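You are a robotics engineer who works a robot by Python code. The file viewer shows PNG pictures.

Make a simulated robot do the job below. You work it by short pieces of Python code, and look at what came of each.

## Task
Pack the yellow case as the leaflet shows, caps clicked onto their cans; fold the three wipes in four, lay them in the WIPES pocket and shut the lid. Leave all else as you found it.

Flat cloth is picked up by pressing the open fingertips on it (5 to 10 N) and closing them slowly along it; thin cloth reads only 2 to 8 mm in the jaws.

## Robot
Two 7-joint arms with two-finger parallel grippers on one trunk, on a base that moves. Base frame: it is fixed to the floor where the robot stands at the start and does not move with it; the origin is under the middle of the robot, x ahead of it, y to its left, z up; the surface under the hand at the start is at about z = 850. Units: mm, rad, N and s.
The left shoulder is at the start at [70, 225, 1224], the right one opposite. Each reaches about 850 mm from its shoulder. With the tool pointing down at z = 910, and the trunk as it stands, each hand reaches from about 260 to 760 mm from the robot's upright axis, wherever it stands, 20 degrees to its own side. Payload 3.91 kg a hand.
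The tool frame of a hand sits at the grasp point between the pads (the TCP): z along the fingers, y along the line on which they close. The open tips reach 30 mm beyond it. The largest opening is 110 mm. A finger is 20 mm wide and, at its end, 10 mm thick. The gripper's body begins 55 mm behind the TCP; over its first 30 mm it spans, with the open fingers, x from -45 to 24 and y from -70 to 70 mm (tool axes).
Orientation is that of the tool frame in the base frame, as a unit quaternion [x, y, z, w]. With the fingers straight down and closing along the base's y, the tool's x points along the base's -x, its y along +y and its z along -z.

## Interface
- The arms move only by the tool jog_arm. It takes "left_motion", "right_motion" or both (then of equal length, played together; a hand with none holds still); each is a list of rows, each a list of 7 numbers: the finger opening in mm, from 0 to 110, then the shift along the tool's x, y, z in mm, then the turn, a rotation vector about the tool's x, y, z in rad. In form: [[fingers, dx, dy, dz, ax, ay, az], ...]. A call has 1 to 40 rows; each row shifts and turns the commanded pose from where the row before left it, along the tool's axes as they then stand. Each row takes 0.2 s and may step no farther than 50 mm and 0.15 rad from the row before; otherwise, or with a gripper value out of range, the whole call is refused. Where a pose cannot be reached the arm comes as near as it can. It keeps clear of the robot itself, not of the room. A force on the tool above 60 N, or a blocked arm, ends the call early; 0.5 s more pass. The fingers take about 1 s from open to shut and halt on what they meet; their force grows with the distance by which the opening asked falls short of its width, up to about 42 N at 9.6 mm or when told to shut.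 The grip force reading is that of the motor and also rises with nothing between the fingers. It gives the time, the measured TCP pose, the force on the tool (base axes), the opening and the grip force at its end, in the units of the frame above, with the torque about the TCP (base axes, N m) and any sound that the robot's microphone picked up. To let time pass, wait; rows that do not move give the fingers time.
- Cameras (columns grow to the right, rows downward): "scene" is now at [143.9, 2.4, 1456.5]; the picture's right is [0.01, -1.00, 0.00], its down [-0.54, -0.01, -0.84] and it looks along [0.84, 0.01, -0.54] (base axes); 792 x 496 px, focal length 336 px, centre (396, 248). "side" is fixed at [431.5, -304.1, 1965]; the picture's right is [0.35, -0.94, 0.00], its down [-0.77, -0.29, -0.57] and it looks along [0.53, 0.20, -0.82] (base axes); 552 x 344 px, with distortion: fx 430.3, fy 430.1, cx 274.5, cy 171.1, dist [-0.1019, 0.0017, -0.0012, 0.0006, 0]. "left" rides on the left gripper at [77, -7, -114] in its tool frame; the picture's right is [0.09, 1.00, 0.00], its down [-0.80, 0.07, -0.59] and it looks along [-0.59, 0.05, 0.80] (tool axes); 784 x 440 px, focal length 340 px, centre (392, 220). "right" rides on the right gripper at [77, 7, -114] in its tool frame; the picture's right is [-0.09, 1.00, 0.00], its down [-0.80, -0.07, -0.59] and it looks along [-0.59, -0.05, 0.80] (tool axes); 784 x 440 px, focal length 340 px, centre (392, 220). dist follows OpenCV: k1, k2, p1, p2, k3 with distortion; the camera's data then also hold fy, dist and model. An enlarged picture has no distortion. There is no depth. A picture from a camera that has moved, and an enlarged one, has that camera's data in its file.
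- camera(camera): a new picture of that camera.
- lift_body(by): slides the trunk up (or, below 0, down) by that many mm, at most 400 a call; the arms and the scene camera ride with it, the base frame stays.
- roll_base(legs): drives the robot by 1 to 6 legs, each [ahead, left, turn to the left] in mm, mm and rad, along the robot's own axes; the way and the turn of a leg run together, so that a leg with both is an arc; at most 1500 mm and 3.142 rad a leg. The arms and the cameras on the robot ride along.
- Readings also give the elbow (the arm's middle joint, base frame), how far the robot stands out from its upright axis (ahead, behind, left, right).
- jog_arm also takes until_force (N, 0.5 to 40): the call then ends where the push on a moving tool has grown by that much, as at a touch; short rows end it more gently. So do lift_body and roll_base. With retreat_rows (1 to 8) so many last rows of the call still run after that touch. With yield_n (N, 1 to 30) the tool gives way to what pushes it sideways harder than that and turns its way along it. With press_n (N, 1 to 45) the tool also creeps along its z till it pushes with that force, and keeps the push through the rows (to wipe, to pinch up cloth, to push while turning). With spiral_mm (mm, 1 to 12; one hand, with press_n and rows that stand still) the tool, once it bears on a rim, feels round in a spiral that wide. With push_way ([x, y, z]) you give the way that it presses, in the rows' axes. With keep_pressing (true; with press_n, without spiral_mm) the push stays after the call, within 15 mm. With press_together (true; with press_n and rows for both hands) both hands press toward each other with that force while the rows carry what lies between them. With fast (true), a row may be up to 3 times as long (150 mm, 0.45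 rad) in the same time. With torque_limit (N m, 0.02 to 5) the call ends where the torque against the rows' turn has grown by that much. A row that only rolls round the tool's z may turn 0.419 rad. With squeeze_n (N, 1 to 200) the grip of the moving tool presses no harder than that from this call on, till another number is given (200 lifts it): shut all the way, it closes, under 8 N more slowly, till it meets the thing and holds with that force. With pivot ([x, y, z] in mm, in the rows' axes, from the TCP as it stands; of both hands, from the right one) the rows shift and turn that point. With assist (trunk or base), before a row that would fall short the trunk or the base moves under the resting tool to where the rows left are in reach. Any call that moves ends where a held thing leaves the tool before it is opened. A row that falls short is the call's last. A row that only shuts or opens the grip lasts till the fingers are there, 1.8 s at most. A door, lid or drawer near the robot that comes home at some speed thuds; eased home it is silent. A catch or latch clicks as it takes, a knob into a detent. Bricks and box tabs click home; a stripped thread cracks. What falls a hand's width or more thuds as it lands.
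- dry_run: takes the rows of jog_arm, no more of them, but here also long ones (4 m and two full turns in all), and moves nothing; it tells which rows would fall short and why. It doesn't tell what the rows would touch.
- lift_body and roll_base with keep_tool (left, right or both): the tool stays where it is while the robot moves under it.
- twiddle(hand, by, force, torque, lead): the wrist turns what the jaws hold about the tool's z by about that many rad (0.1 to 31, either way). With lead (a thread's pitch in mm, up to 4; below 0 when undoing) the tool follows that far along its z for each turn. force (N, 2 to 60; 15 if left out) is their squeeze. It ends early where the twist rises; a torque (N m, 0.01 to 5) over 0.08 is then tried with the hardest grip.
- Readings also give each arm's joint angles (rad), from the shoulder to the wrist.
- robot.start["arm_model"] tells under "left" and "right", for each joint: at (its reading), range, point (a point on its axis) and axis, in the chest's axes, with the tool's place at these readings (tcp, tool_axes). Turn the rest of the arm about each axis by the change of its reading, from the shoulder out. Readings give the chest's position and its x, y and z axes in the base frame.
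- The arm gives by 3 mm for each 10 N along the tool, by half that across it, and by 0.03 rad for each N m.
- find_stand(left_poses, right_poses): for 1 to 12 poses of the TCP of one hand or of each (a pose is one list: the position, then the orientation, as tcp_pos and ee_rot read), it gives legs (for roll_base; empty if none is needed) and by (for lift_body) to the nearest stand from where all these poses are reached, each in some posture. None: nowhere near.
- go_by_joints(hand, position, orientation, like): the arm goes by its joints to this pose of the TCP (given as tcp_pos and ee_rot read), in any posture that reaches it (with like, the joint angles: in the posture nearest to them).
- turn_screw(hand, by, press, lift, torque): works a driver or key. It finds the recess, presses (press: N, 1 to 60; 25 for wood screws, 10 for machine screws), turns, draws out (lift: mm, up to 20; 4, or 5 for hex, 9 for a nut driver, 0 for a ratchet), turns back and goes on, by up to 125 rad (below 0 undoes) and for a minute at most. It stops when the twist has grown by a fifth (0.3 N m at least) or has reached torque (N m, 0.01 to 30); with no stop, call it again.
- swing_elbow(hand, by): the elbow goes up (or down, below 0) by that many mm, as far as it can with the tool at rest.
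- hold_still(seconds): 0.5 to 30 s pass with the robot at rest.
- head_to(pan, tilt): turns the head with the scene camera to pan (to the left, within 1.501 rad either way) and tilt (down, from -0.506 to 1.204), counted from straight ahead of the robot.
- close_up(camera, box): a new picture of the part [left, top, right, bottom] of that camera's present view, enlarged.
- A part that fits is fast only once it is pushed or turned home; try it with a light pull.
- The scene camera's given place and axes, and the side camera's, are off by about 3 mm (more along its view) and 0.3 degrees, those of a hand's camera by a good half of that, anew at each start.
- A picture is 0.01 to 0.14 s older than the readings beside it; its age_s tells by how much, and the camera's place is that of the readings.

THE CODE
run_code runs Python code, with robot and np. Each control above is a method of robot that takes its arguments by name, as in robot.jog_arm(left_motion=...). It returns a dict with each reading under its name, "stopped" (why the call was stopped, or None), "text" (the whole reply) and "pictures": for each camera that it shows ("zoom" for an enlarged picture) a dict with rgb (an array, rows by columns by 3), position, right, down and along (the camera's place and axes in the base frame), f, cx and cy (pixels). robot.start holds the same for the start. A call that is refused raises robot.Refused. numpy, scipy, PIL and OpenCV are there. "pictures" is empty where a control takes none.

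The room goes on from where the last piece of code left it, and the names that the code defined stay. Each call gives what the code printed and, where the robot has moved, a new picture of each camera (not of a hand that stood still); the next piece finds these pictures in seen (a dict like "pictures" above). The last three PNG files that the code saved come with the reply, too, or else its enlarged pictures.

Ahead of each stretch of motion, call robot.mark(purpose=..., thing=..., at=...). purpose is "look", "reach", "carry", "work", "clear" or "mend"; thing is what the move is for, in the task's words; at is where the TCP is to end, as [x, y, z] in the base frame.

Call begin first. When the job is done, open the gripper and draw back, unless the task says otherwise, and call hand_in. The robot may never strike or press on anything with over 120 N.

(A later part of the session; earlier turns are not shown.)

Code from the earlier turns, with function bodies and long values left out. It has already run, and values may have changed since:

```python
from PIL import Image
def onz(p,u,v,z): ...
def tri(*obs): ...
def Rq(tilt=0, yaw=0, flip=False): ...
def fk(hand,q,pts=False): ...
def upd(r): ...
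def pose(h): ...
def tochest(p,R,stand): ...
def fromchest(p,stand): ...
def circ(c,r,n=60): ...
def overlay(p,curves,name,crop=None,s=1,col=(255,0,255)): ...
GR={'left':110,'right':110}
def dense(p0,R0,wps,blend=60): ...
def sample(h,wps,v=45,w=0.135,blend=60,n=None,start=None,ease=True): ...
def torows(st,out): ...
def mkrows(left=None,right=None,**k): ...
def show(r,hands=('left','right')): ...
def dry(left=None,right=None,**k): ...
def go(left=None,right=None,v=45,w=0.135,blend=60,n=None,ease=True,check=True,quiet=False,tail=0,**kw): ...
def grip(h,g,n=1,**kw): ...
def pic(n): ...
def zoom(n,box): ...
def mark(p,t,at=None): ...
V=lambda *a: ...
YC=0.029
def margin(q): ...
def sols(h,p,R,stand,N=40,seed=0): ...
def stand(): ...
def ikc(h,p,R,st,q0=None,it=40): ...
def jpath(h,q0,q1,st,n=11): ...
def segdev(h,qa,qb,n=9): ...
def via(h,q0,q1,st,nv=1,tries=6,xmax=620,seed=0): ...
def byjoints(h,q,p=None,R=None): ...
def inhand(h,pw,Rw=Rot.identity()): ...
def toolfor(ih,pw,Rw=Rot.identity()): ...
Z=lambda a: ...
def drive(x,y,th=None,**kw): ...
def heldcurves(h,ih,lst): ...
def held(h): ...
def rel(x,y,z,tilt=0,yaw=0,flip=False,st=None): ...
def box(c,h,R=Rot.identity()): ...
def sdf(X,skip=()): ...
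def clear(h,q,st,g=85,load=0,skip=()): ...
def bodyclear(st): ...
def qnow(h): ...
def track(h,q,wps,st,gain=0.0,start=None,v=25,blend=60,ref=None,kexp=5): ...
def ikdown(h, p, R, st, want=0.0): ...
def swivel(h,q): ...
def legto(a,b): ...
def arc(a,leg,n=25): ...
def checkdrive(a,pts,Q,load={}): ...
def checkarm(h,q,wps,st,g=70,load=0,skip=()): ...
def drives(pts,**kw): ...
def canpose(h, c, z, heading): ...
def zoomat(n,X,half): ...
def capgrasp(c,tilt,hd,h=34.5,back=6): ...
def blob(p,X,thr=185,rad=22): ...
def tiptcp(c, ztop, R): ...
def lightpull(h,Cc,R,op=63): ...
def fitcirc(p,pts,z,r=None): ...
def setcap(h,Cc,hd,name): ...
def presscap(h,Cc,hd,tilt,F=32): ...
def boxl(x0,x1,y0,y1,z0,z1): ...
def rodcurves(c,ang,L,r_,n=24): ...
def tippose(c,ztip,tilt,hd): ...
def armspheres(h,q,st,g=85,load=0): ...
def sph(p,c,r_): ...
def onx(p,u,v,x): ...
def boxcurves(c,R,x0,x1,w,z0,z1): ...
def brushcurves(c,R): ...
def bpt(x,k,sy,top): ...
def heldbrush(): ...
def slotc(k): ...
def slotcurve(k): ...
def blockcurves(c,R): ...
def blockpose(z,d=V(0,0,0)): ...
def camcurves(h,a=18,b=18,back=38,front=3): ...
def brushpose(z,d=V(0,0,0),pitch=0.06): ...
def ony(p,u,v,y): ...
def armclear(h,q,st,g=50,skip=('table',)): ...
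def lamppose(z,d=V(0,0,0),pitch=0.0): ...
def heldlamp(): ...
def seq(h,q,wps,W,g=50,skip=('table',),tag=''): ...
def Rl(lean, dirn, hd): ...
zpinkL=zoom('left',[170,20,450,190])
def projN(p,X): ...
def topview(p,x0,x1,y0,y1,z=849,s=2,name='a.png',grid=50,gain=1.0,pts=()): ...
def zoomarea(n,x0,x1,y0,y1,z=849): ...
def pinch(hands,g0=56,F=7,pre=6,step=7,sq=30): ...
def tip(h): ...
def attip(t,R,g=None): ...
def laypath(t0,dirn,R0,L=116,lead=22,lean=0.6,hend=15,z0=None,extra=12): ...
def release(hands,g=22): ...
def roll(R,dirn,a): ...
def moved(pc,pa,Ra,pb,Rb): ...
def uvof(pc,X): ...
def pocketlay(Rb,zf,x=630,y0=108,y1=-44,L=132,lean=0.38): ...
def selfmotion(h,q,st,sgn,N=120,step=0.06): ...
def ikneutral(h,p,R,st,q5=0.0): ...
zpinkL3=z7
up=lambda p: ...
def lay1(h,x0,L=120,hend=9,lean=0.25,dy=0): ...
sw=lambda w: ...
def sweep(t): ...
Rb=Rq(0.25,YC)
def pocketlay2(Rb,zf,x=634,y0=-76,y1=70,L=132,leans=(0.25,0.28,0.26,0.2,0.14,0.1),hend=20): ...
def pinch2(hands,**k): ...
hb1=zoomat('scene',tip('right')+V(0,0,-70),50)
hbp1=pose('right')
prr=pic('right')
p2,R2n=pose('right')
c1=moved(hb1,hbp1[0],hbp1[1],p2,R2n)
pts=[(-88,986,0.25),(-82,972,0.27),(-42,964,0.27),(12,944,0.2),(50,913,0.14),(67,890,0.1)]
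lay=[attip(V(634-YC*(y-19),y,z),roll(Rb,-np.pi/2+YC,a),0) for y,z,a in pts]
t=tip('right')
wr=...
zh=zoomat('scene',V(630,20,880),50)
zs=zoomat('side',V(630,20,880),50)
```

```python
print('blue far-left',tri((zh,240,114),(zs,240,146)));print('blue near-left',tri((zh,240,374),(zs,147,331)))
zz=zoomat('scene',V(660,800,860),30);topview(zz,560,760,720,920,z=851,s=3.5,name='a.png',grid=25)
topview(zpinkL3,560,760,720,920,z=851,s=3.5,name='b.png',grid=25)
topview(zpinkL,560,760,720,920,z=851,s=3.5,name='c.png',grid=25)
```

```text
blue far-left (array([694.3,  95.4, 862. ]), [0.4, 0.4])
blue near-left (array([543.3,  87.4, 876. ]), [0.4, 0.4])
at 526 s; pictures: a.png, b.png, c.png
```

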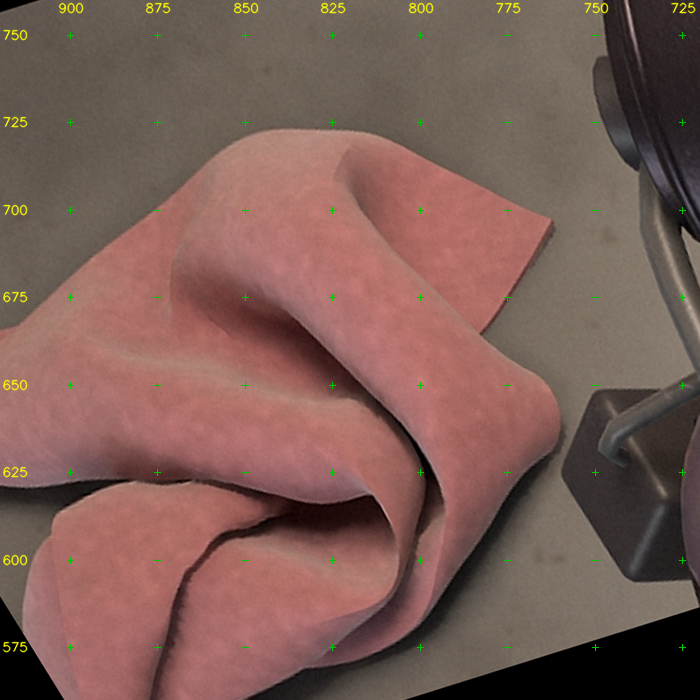

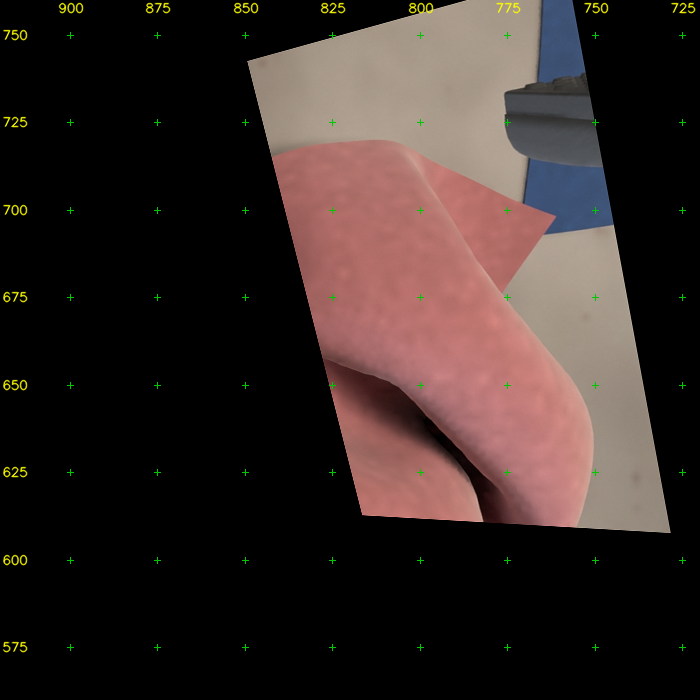

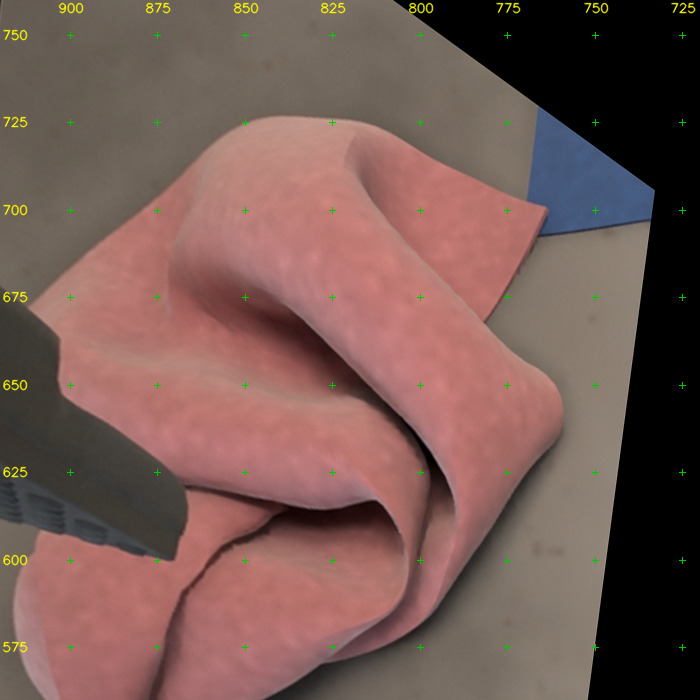

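```python
st=stand()
wr=[(rel(400,-215,1050)[0],Rl(0.5,0.5,0.7),45)]
wl=[(rel(490,130,1000)[0],Rq(0.3,0.3),24)]
a=seq('left',qnow('left'),wl,st);b=seq('right',qnow('right'),wr,st);print(dry(left=wl,right=wr))
Wd=(115,690,0);W=checkdrive(st,[Wd],{'left':a,'right':b})
A0=V(697,762,0);bis=V(-0.30,0.954,0);RA=Rq(0.25,0.30)
GA=tiptcp(A0+bis*10,852,RA)
a2=seq('left',a,[(GA+V(0,0,50),RA),(GA,RA)],W)
RHANG=Rq(0.8,-np.pi/2)
a3=seq('left',a2,[(GA+V(-20,-10,120),Rq(0.35,0.1)),attip(V(620,720,1130),Rl(0.6,-0.6,-0.7)),attip(V(570,700,1260),Rl(0.85,-1.0,-np.pi/2))],W)
a3=seq('left',a2,[(GA+V(-20,-10,120),Rq(0.35,0.1)),attip(V(620,720,1130),Rl(0.6,-0.6,-0.7)),attip(V(570,700,1260),RHANG)],W)
seq('right',b,[attip(V(570,560,1000),Rq(1.1,np.pi/2)),attip(V(570,620,990),Rq(1.1,np.pi/2)),attip(V(570,480,1180),Rq(0.6,np.pi/2))],W)
```

```text
left worst 0.2 (32, 'cans', 20) m 0.42 sw 0.18 [0.15, 0.11, -0.61, 1.66, 1.0, -1.5, -0.1]
    right worst 10.0 (71, 'cans', 23) m 0.05 sw -0.36 [-0.18, -0.35, 0.56, 2.13, -1.42, -1.32, 0.11]
every row is in reach
 to (115, 690) leg [48.98, 392.78, -0.0] body (322, 'table') {'left': (20, 'cans', 20), 'right': (48, 'cans', 20)}
    left worst 0.0 (293, 'case', 15) m 0.13 sw -0.31 [0.43, -0.27, -0.2, 0.82, 0.57, -1.02, 0.05]
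    left worst 0.1 (295, 'lid', 12) m 0.05 sw -0.34 [0.1, -0.35, -0.34, 2.31, 0.69, -1.92, -1.86]
    left worst 80.9 (295, 'lid', 12) m 0.05 sw -0.33 [0.13, -0.35, -0.38, 2.15, 0.8, -1.96, -1.78]
    right worst 13.0 (14, 'cans', 11) m 0.05 sw 1.48 [1.04, 1.17, -0.93, 1.82, -1.42, 0.34, 0.64]
at 526 s; pictures: scene, side
```

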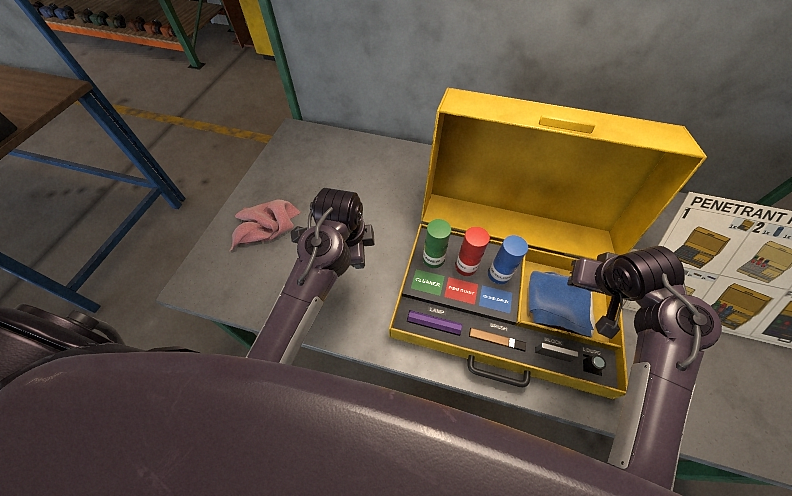

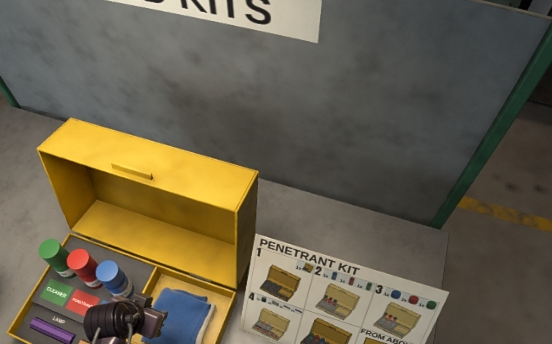

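```python
wr=[(rel(425,-235,1050)[0],Rq(0.55,0.0),45)]
b=seq('right',qnow('right'),wr,st)
Wd=(120,670,0);W=checkdrive(st,[Wd],{'left':qnow('left'),'right':b})
a2=seq('left',qnow('left'),[(GA+V(-20,10,70),RA),(GA+V(0,0,30),RA),(GA,RA)],W)
a3=seq('left',a2,[(GA+V(-20,-10,120),Rq(0.4,0.2)),attip(V(650,750,1130),Rq(0.7,0)),attip(V(620,740,1260),Rq(1.0,-0.2))],W)
mark('reach','pink wipe',GA)
r=go(right=wr,v=40)
cl=min(clear('right',qnow('right'),s_,45) for s_ in arc(stand(),legto(stand(),W)));print(cl);assert cl[0]>25
r=drives([Wd])
```

```text
right worst 0.1 (75, 'cans', 23) m 0.32 sw 0.25 [-0.39, 0.21, 0.09, 2.19, -0.56, -1.2, 0.65]
 to (120, 670) leg [53.93, 372.77, -0.0] body (320, 'table') {'left': (109, 'case', 20), 'right': (40, 'cans', 20)}
    left worst 0.2 (293, 'case', 15) m 0.12 sw -0.38 [0.4, -0.28, -0.12, 0.88, 0.64, -1.0, -0.09]
    left worst 0.1 (294, 'lid', 15) m 0.05 sw 0.88 [0.7, 0.57, -1.24, 2.35, 1.38, -1.51, -0.21]
t=527.8 stop=None
 right p=[ 493.5   64.2 1049.8] z=[0.522, -0.004, -0.853] y=[0.003, 1.0, -0.003] F=[3.0, -0.6, -1.9] T=[-0.02, 0.36, 0.06] g=45.2/0.0 el=[51.0, -3.0, 1158.0] q=[-0.38, 0.25, 0.05, 2.2, -0.54, -1.21, 0.68]
 base=[67.1, 297.1, 0.005] chest=[73.3, 295.5, 1435.4] out=[510.0, 260.0, 310.0, 360.0]
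 right joints allow a turn about the tool's z of: [1.745, -5.061]
 stops so far: 1
  err right [ 0.3 -0.  -0.2] [-0.003, 0.001, -0.003]
(42, 'cans', 20)
t=530.8 stop=None
 left p=[ 591.6  870.4 1009.4] z=[0.203, -0.007, -0.979] y=[0.914, 0.36, 0.187] F=[0.8, 0.3, 1.4] T=[0.03, 0.26, 0.12] g=40.4/0.0 el=[197.0, 891.0, 1135.0] q=[-0.07, 0.02, -0.08, 1.87, 0.17, -1.59, -1.28]
 right p=[ 546.9  426.4 1049.8] z=[0.522, -0.009, -0.853] y=[0.013, 1.0, -0.003] F=[1.5, -0.2, -0.6] T=[-0.01, 0.32, 0.09] g=45.2/0.1 el=[103.0, 363.0, 1158.0] q=[-0.38, 0.25, 0.05, 2.2, -0.54, -1.21, 0.68]
 base=[125.6, 657.3, -0.011] chest=[128.7, 662.0, 1435.4] out=[510.0, 260.0, 310.0, 360.0]
 stops so far: 1
at 531 s; pictures: scene, right, left, side
```

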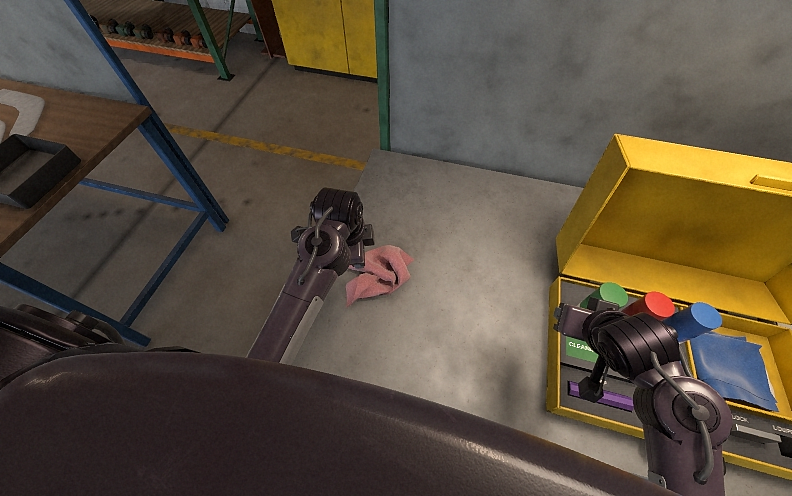

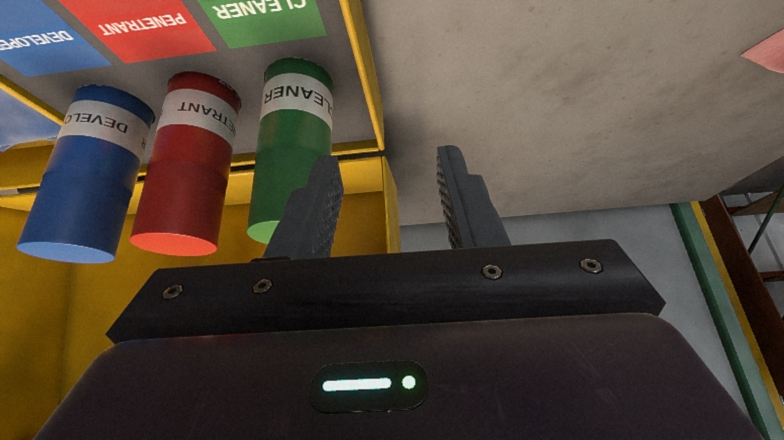

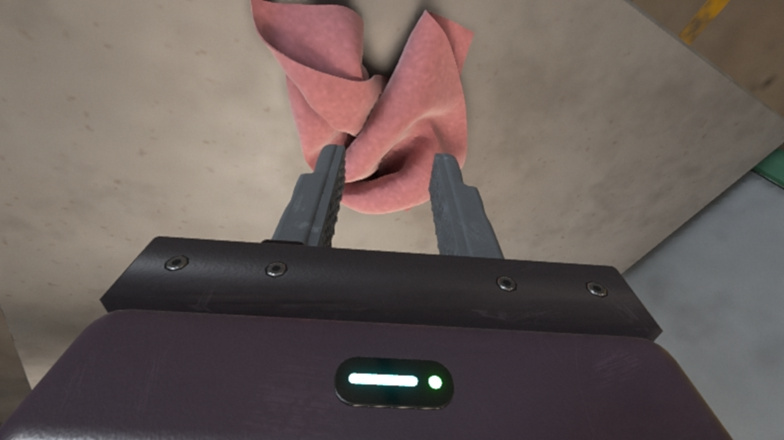

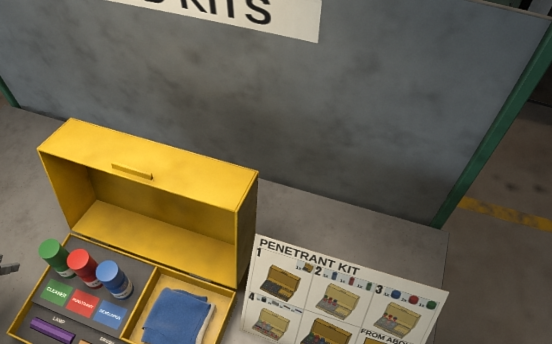

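```python
RA=Rq(0.2,0.30)
G0=tiptcp(A0+bis*5+V(-3,-1,0),857,RA)
wl=[(G0+V(-20,10,75),RA,24),(G0+V(0,0,25),RA,24),(G0,RA,24)]
print(dry(left=wl,v=30))
mark('reach','pink wipe',G0+V(0,0,-5))
r=go(left=wl,v=28,blend=30)
za=zoom('left',[270,60,510,240]);Image.fromarray(za['rgb']).save('a.png')
zb_=zoomat('scene',V(690,775,855),16);Image.fromarray(zb_['rgb']).save('b.png')
```

```text
every row is in reach
t=534.8 stop=None
 left p=[694.5 765.9 888.2] z=[0.188, 0.06, -0.98] y=[-0.293, 0.956, 0.003] F=[1.0, -1.3, 1.6] T=[0.12, 0.43, 0.08] g=23.7/0.0 el=[321.0, 838.0, 1166.0] q=[0.36, -0.14, -0.28, 0.99, 0.38, -1.18, 0.24]
 base=[125.6, 657.4, -0.011] chest=[129.5, 660.4, 1435.5] out=[600.0, 260.0, 290.0, 360.0]
 left joints allow a turn about the tool's z of: [6.109, 0.0]
 stops so far: 1
  err left [-0.3 -0.6  0.1] [0.002, 0.002, -0.003]
at 535 s; pictures: scene, left, side, a.png, b.png
```

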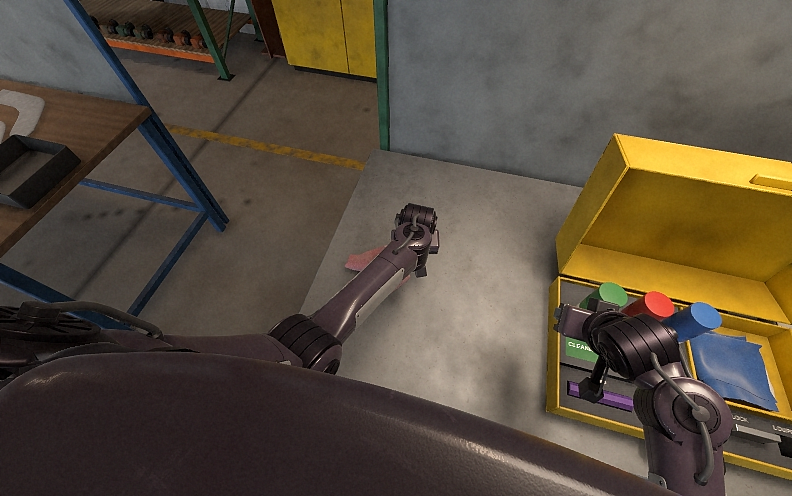

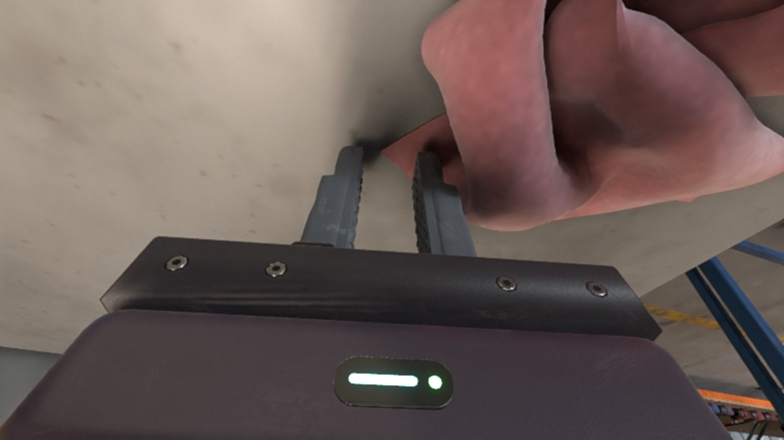

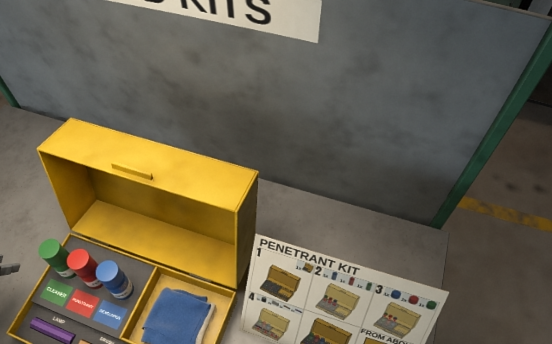

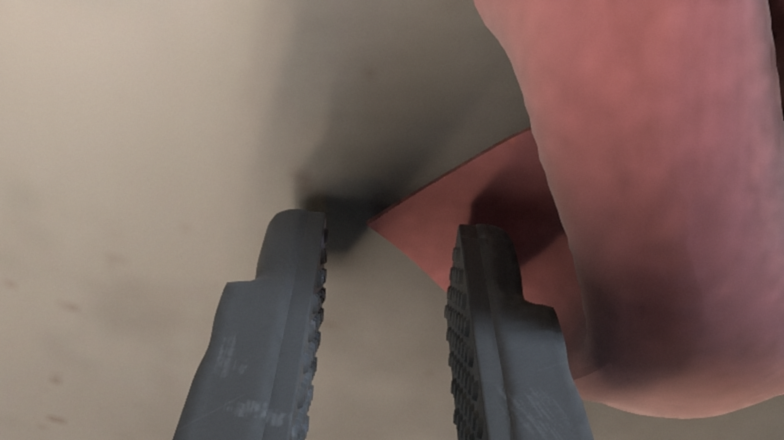

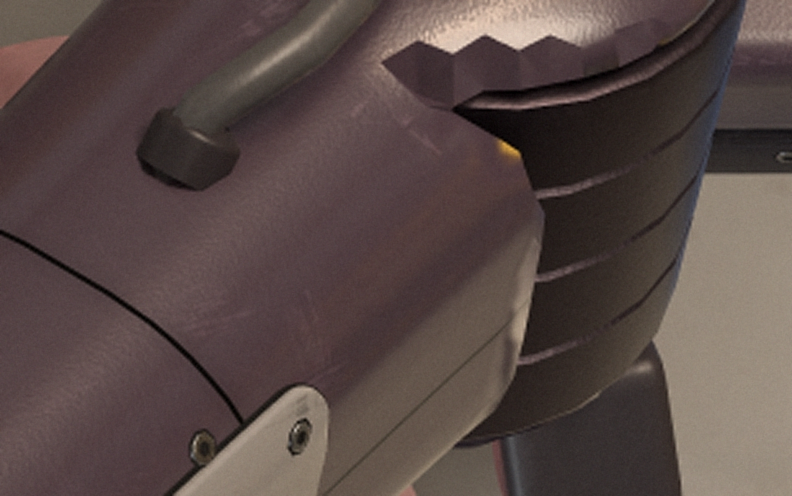

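```python
r=upd(robot.jog_arm(left_motion=[[44,0,7,0,0,0,0],[44,0,0,0,0,0,0]]));GR['left']=44
r=pinch2(['left'],g0=44,F=7,pre=3,step=9)
za=zoom('left',[270,60,510,240]);Image.fromarray(za['rgb']).save('a.png')
```

```text
t=539.9 stop=None
 left p=[694.9 772.2 882.7] z=[0.192, 0.064, -0.979] y=[-0.3, 0.954, 0.003] F=[1.7, -0.9, 6.8] T=[0.51, 0.29, 0.18] g=2.0/22.9 el=[322.0, 839.0, 1166.0] q=[0.37, -0.13, -0.26, 0.96, 0.37, -1.16, 0.25]
 base=[125.6, 657.4, -0.011] chest=[128.6, 660.6, 1435.5] out=[600.0, 260.0, 290.0, 360.0]
 left joints allow a turn about the tool's z of: [5.934, 0.0]
 stops so far: 1
at 540 s; pictures: scene, left, side, a.png
```

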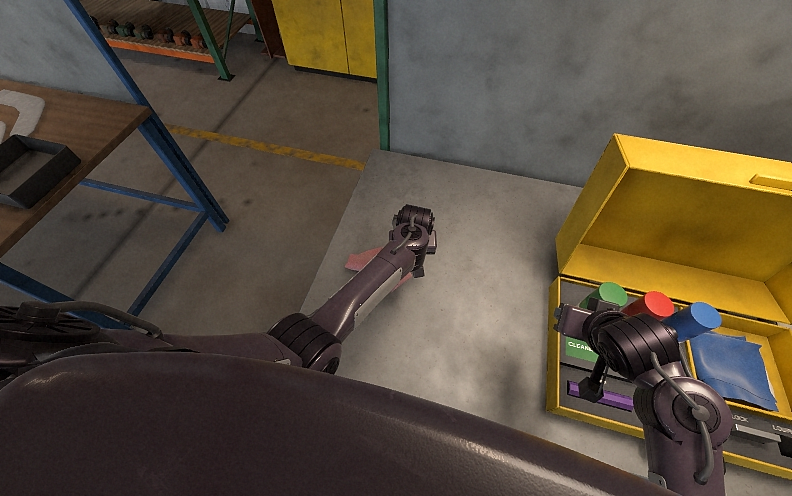

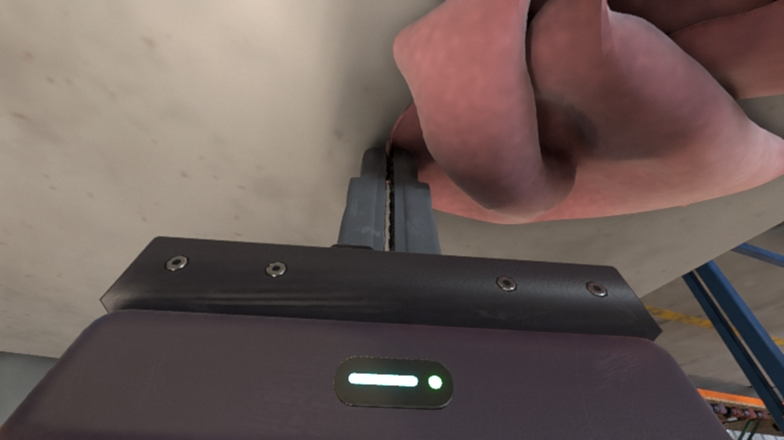

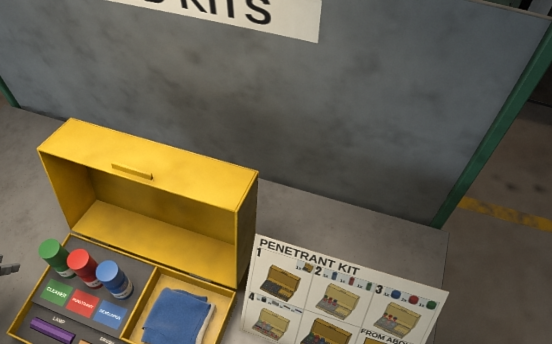

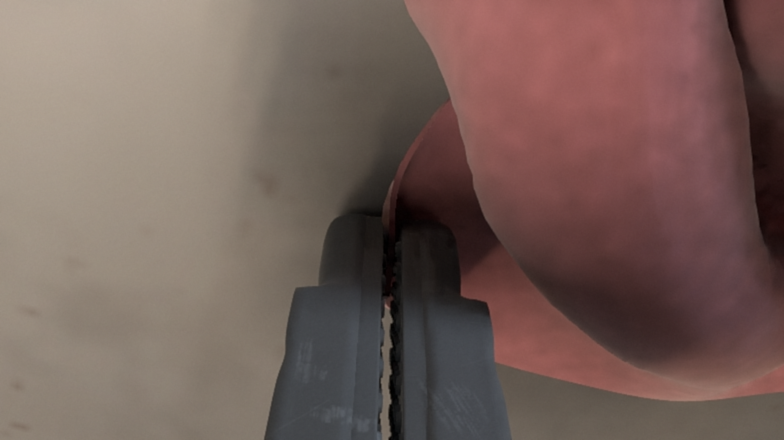

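```python
p,R=pose('left');t=tip('left')
wl=[attip(t+V(0,-35,60),RA,0),attip(V(690,730,1060),Rq(0.45,0.15),0),attip(V(700,735,1180),Rq(0.75,-0.05),0),attip(V(710,735,1268),Rq(0.95,-0.2),0)]
seq('left',qnow('left'),wl,stand());print(dry(left=wl,v=28))
mark('work','pink wipe',wl[-1][0])
r=go(left=wl,v=26)
hp1=zoomat('scene',V(705,735,1070),95);Image.fromarray(np.clip(hp1['rgb']*1.2,0,255).astype(np.uint8)).save('a.png')
hr1=pic('right');Image.fromarray(hr1['rgb']).save('b.png')
```

```text
left worst 0.0 (265, 'lid', 15) m 0.27 sw 0.22 [0.31, 0.12, -0.49, 2.14, 0.46, -1.45, -0.1]
every row is in reach
t=543.9 stop=None
 left p=[ 686.3  741.9 1282.3] z=[0.797, -0.165, -0.581] y=[0.202, 0.979, -0.001] F=[0.9, -2.3, 0.1] T=[0.39, 0.27, 0.31] g=2.0/22.6 el=[304.0, 907.0, 1155.0] q=[0.3, 0.1, -0.47, 2.14, 0.41, -1.44, -0.08]
 base=[125.6, 657.4, -0.011] chest=[129.0, 660.6, 1435.5] out=[590.0, 260.0, 310.0, 360.0]
 left joints allow a turn about the tool's z of: [4.538, -4.014]
 stops so far: 1
  err left [ 0.2  2.1 -3.2] [-0.001, -0.001, -0.004]
at 546 s; pictures: scene, left, side, a.png, b.png
```

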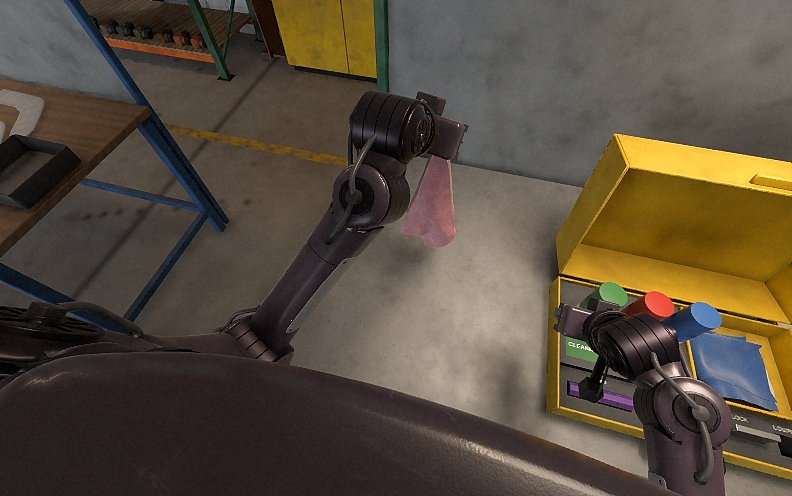

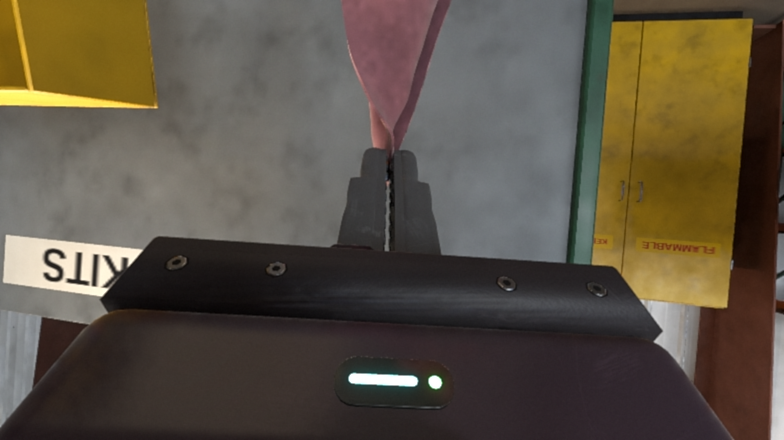

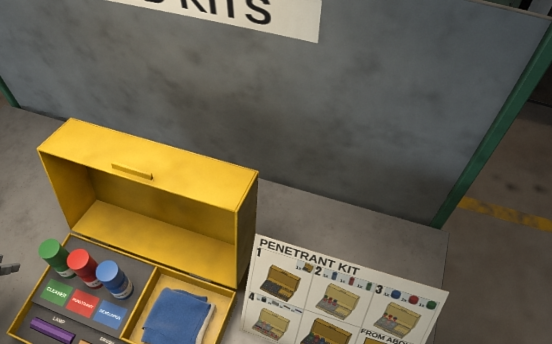

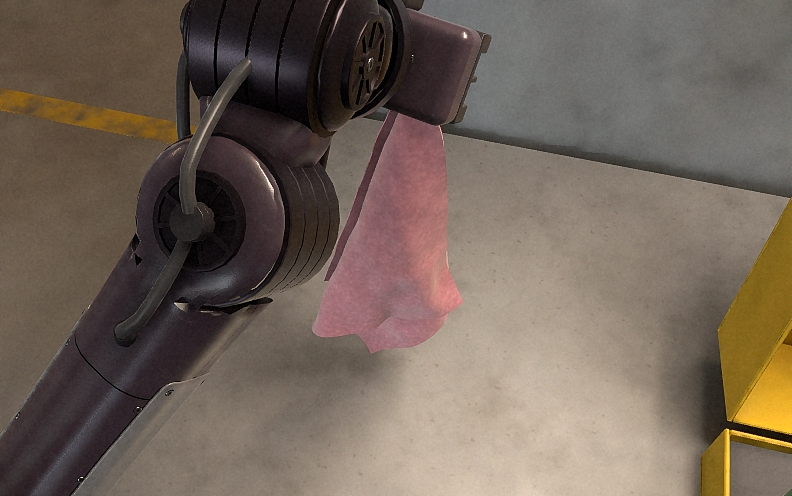

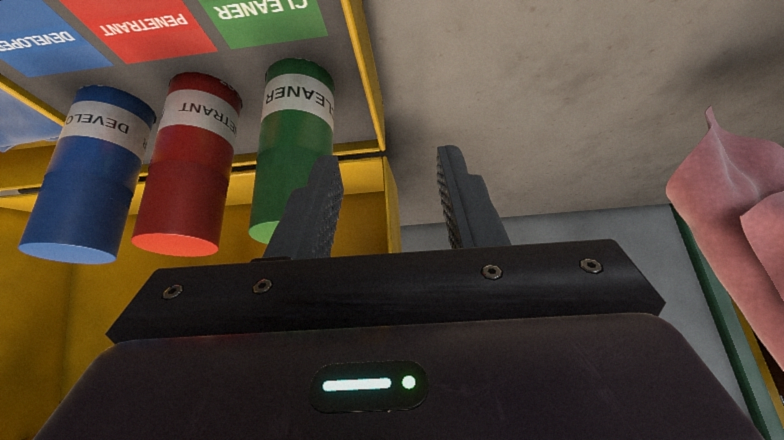

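```python
hp2=zoom('scene',[385,175,475,255]);Image.fromarray(np.clip(hp2['rgb']*1.3,0,255).astype(np.uint8)).save('a.png')
hr2=zoom('right',[560,90,784,300]);Image.fromarray(np.clip(hr2['rgb']*1.3,0,255).astype(np.uint8)).save('b.png')
hl2=zoom('left',[280,0,520,170]);Image.fromarray(np.clip(hl2['rgb']*1.3,0,255).astype(np.uint8)).save('c.png')
print(tip('left'),hp2['position'],hr2['position'])
```

```text
[ 710.2  736.9 1264.9] [ 243.4  679.3 1627.7] [ 421.6  434.9 1107.3]
at 548 s; pictures: a.png, b.png, c.png
```

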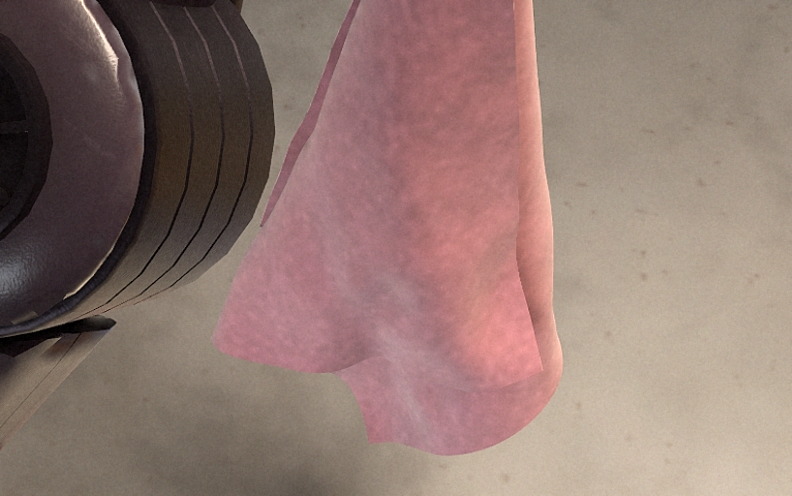

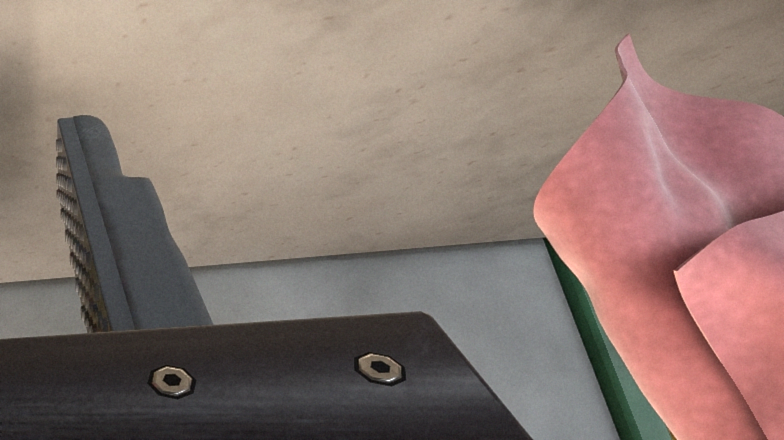

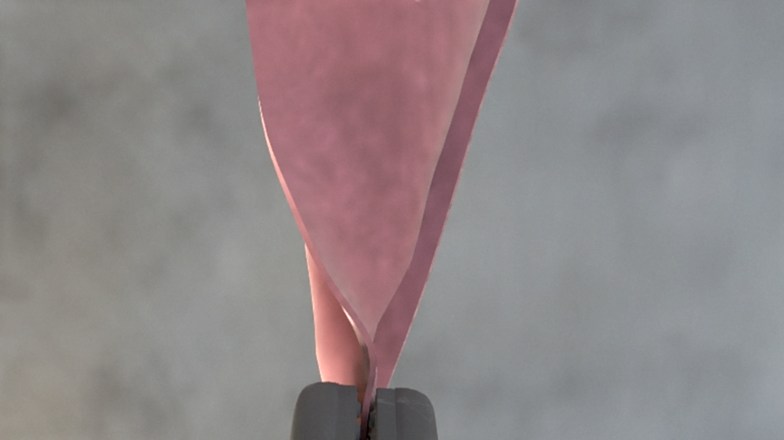

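```python
tA=tip('left')
D,e=tri((hp2,543,372),(hr2,676,271));print('D',D,e,np.linalg.norm(D-tA))
Bt,e=tri((hp2,370,443),(hr2,628,37));print('B',Bt,e,np.linalg.norm(Bt-tA))
def curve3(pa,ca,pb,cb,n=200):
    def dens(c):
        c=np.array(c,float);s=np.r_[0,np.cumsum(np.linalg.norm(np.diff(c,axis=0),axis=1))];u=np.linspace(0,s[-1],n);return np.stack([np.interp(u,s,c[:,k]) for k in(0,1)],1)
    B_=dens(cb);out=[]
    for a in ca:
        R_=[tri((pa,*a),(pb,*b)) for b in B_];X,e=min(R_,key=lambda r:r[1][0]);out.append((np.round(X).tolist(),e[0]))
    return out
print('edge up',curve3(hr2,[(690,312),(722,365),(765,435)],hp2,[(543,372),(530,315),(516,255),(519,190),(516,100),(514,0)]))
print('edge down',curve3(hr2,[(705,245),(735,224),(780,213)],hp2,[(543,372),(505,387),(460,391),(420,383),(380,357),(340,372),(270,368),(215,345)]))
print('mid fold',curve3(hr2,[(535,210),(580,285),(630,380)],hp2,[(480,450),(530,425),(562,375),(555,300),(550,200),(538,100),(532,0)]))
```

```text
D [ 684.6  676.8 1020.1] [0.0, 0.0] 253.33572063037116
B [724.3 739.  887. ] [0.4, 0.4] 378.1072112697236
edge up [([695.0, 685.0, 1033.0], 0.0), ([701.0, 693.0, 1052.0], 0.0), ([702.0, 698.0, 1078.0], 0.1)]
edge down [([681.0, 687.0, 1012.0], 0.1), ([680.0, 700.0, 1005.0], 0.0), ([680.0, 716.0, 1002.0], 0.0)]
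mid fold [([731.0, 672.0, 972.0], 0.1), ([732.0, 680.0, 1008.0], 0.1), ([737.0, 689.0, 1049.0], 0.1)]
at 548 s; pictures: none, as the robot has not moved
```

```python
st=stand()
def Rlean(lx,ly,hd):
    a=np.hypot(lx,ly);return Rl(a,np.arctan2(ly,lx),hd)
for hd,tl in [(1.2,1.15),(1.35,1.2),(1.1,1.25)]:
    RD=Rq(tl,hd);fz=RD.apply([0,0,1]);tD=V(690,701,1023)
    wr=[attip(tD-fz*130+V(-20,0,0),RD,36),attip(tD-fz*60,RD,36),attip(tD,RD,36)]
    b=seq('right',qnow('right'),wr,st,g=36,tag=str((hd,tl)));print('    ',dry(right=wr,v=35))
    wr2=[attip(V(700,600,1090),Rlean(0.5,0.7,1.4)),attip(V(720,510,1140),Rlean(0.55,0.25,np.pi/2))]
    wl2=[attip(V(715,745,1205),Rlean(0.75,-0.2,0.7)),attip(V(720,750,1140),Rlean(0.55,-0.25,np.pi/2))]
    b=seq('right',b,wr2,st,g=10)
a=seq('left',qnow('left'),wl2,st,g=10);print(dry(left=wl2))
```

```text
(1.2, 1.15) right worst 0.0 (41, 'cans', 20) m 0.14 sw 0.22 [0.31, 0.06, -0.14, 1.21, -1.1, -0.31, -0.01]
     every row is in reach
    right worst 0.1 (70, 'cans', 8) m 0.05 sw 0.83 [0.65, 0.54, -0.43, 1.72, -1.42, -0.82, 0.38]
   (1.35, 1.2) right worst 0.0 (12, 'cans', 11) m 0.05 sw 0.39 [0.47, 0.1, -0.2, 0.98, -1.22, -0.15, -0.08]
     every row is in reach
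    right worst 0.1 (62, 'cans', 8) m 0.05 sw 0.83 [0.64, 0.54, -0.43, 1.72, -1.42, -0.82, 0.38]
   (1.1, 1.25) right worst 0.0 (41, 'cans', 20) m 0.32 sw 0.25 [0.22, 0.1, -0.21, 1.28, -0.94, -0.15, 0.02]
     every row is in reach
    right worst 0.1 (65, 'cans', 8) m 0.05 sw 0.83 [0.65, 0.54, -0.43, 1.72, -1.42, -0.82, 0.38]
    left worst 0.3 (310, 'lid', 11) m 0.2 sw -0.19 [0.34, -0.2, -0.27, 1.77, 1.09, -1.54, 0.78]
left hand would fall short: row 14, 15, 16 (row 14: the arm would meet the robot's body; short by 5.0 mm and 0.087 rad; another posture of the arm reaches the last pose; with assist the robot looks for a place from which the rows are in reach)
at 548 s; pictures: scene, side
```

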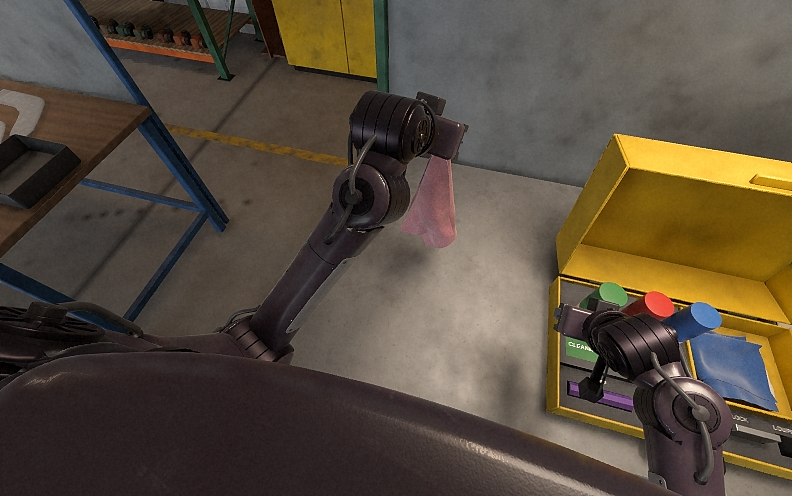

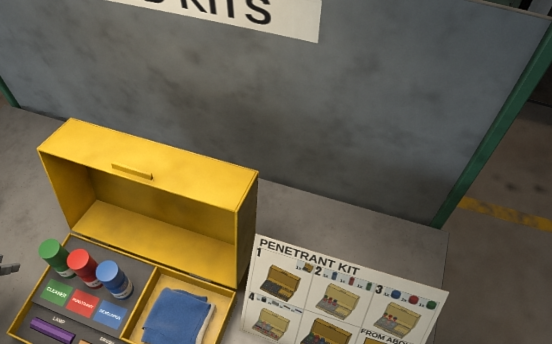

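```python
RD=Rq(1.2,1.17);fz=RD.apply([0,0,1]);tD=V(690,701,1022)
wr=[attip(tD-fz*135+V(-25,0,0),Rq(1.05,0.95),38),attip(tD-fz*62,RD,38)]
b=seq('right',qnow('right'),wr,st,g=38)
mark('reach','pink wipe',attip(tD,RD)[0])
r=go(right=wr,v=34)
hp3=zoom('scene',[385,175,505,275]);hr3=zoom('right',[230,20,550,260])
def fingers(p,R,g):
    out=[]
    for s in(-1,1):
        out+=[p+R.apply(cv) for cv in boxl(-9,9,min(s*g/2,s*(g/2+10)),max(s*g/2,s*(g/2+10)),-5,30)]
    return out
G=attip(tD,RD)
overlay(hp3,fingers(G[0],RD,38),'a.png');overlay(hr3,fingers(G[0],RD,38)+[np.array([D,D+V(10,8,13)]),np.array([D,D+V(-4,10,-8)])],'b.png',col=(0,255,0))
```

```text
right worst 0.0 (41, 'cans', 20) m 0.32 sw 0.33 [0.2, 0.19, -0.1, 1.41, -1.14, -0.19, 0.11]
t=551.1 stop=None
 right p=[ 657.5  621.1 1055.4] z=[0.364, 0.858, -0.364] y=[-0.92, 0.391, 0.002] F=[1.9, 1.4, -0.4] T=[-0.19, 0.33, 0.17] g=38.4/0.0 el=[272.0, 376.0, 1152.0] q=[0.21, 0.21, -0.11, 1.41, -1.14, -0.18, 0.13]
 base=[125.6, 657.4, -0.011] chest=[130.5, 661.2, 1435.4] out=[590.0, 260.0, 320.0, 340.0]
 right joints allow a turn about the tool's z of: [2.793, -4.363]
 stops so far: 1
  err right [ 1.  -0.9  0.1] [-0.0, 0.003, -0.001]
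at 551 s; pictures: scene, right, side, a.png, b.png
```

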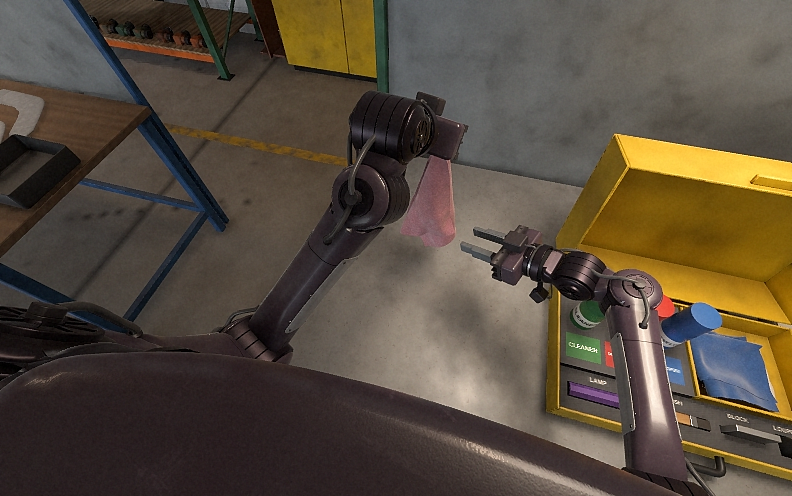

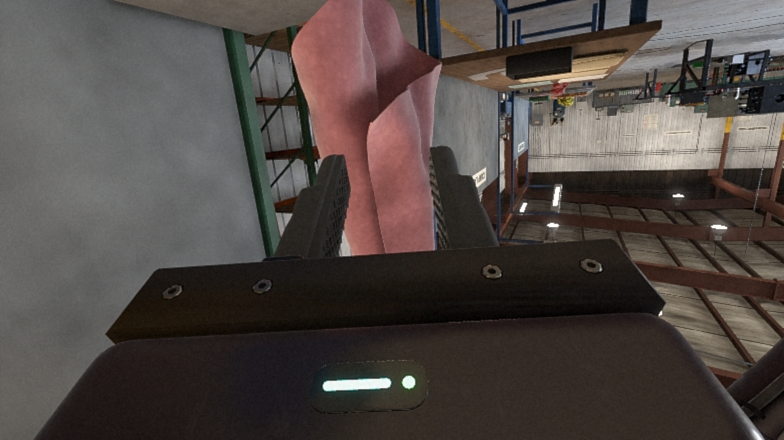

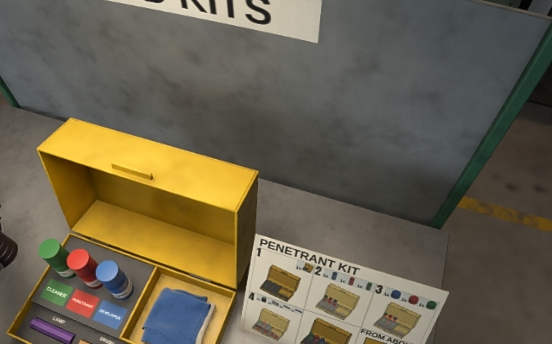

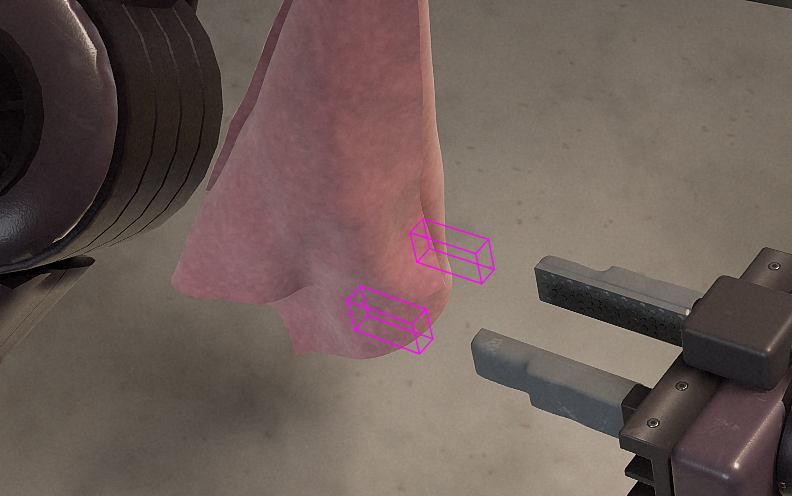

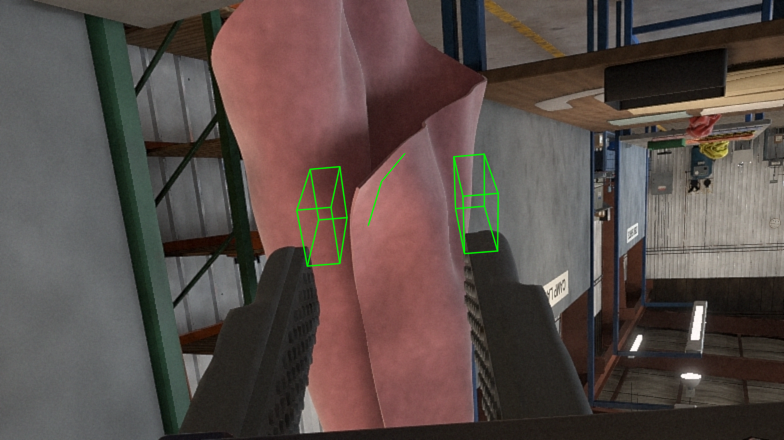

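```python
hp4=zoom('scene',[420,205,480,255]);hr4=zoom('right',[310,60,470,180])
Image.fromarray(np.clip(hp4['rgb']*1.4,0,255).astype(np.uint8)).save('a.png');Image.fromarray(np.clip(hr4['rgb']*1.4,0,255).astype(np.uint8)).save('b.png')
print(tri((hp3,437,283),(hr3,358,188)))
```

```text
(array([ 693.2,  679.2, 1020.7]), [0.9, 0.9])
at 551 s; pictures: a.png, b.png
```

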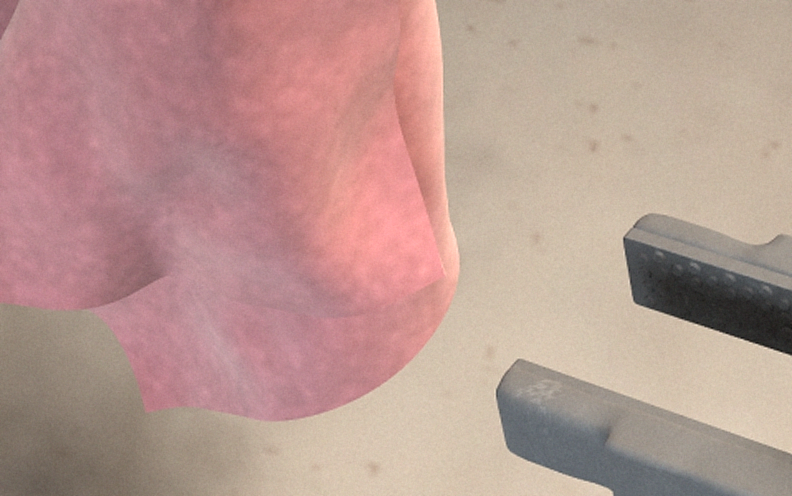

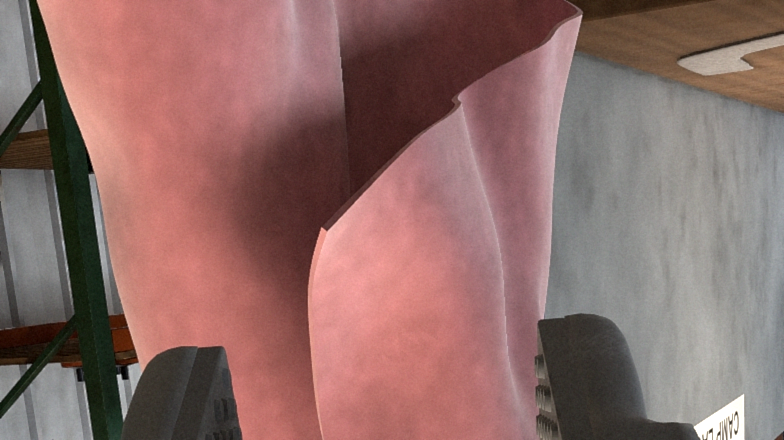

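```python
D,e=tri((hp4,444,277),(hr4,322,229));print(D,e)
print('edge up',curve3(hr4,[(309,290),(312,360)],hp4,[(444,277),(420,195),(397,115),(395,70),(405,0)]))
print('edge down',curve3(hr4,[(380,178),(455,103)],hp4,[(444,277),(400,305),(345,319),(280,312),(210,290),(170,272)]))
p,R=pose('right')
for X in [D,V(731,672,972),V(732,680,1008),V(737,689,1049)]: print(RD.inv().apply(X-G[0]))
```

```text
[ 691.7  675.4 1020.9] [0.7, 0.7]
edge up [([700.0, 683.0, 1030.0], 0.0), ([704.0, 689.0, 1042.0], 0.0)]
edge down [([686.0, 683.0, 1014.0], 0.0), ([685.0, 715.0, 1001.0], 0.0)]
[  9.4 -11.5   9.1]
[ 50.5 -49.1  38.1]
[ 14.1 -46.9  32.3]
[-27.8 -48.   27. ]
at 551 s; pictures: none, as the robot has not moved
```

```python
GD=G[0]+RD.apply([3,-8,2])
mark('reach','pink wipe',GD)
r=go(right=[(GD-fz*35,RD,36),(GD,RD,36)],v=16,blend=15)
h5=zoom('right',[290,60,490,240]);Image.fromarray(h5['rgb']).save('a.png')
r=upd(robot.jog_arm(right_motion=[[0,0,0,0,0,0,0]],squeeze_n=30));GR['right']=0;show(r,['right'])
h6=zoom('scene',[400,190,500,270]);Image.fromarray(h6['rgb']).save('b.png')
```

```text
t=553.1 stop=None
 right p=[ 686.6  672.7 1029.4] z=[0.363, 0.86, -0.359] y=[-0.922, 0.387, -0.003] F=[2.3, -1.4, -2.2] T=[0.2, 0.07, 0.49] g=35.4/0.1 el=[304.0, 409.0, 1158.0] q=[0.31, 0.1, -0.19, 1.19, -1.03, -0.19, -0.0]
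 base=[125.6, 657.4, -0.011] chest=[130.7, 661.4, 1435.4] out=[600.0, 260.0, 320.0, 310.0]
 right joints allow a turn about the tool's z of: [1.571, -4.538]
 stops so far: 1
  err right [-0.2 -0.1  0.1] [0.002, -0.004, 0.003]
t=556.6 stop=None
 right p=[ 686.7  673.  1028.7] z=[0.365, 0.86, -0.358] y=[-0.921, 0.389, -0.003] F=[1.9, -0.1, -1.1] T=[0.06, 0.14, 0.26] g=2.0/25.7 el=[304.0, 409.0, 1158.0] q=[0.32, 0.1, -0.19, 1.18, -1.03, -0.18, -0.01]
 base=[125.6, 657.4, -0.011] chest=[130.6, 661.5, 1435.4] out=[600.0, 260.0, 320.0, 310.0]
 right joints allow a turn about the tool's z of: [1.571, -4.538]
 stops so far: 1
at 557 s; pictures: scene, right, side, a.png, b.png
```

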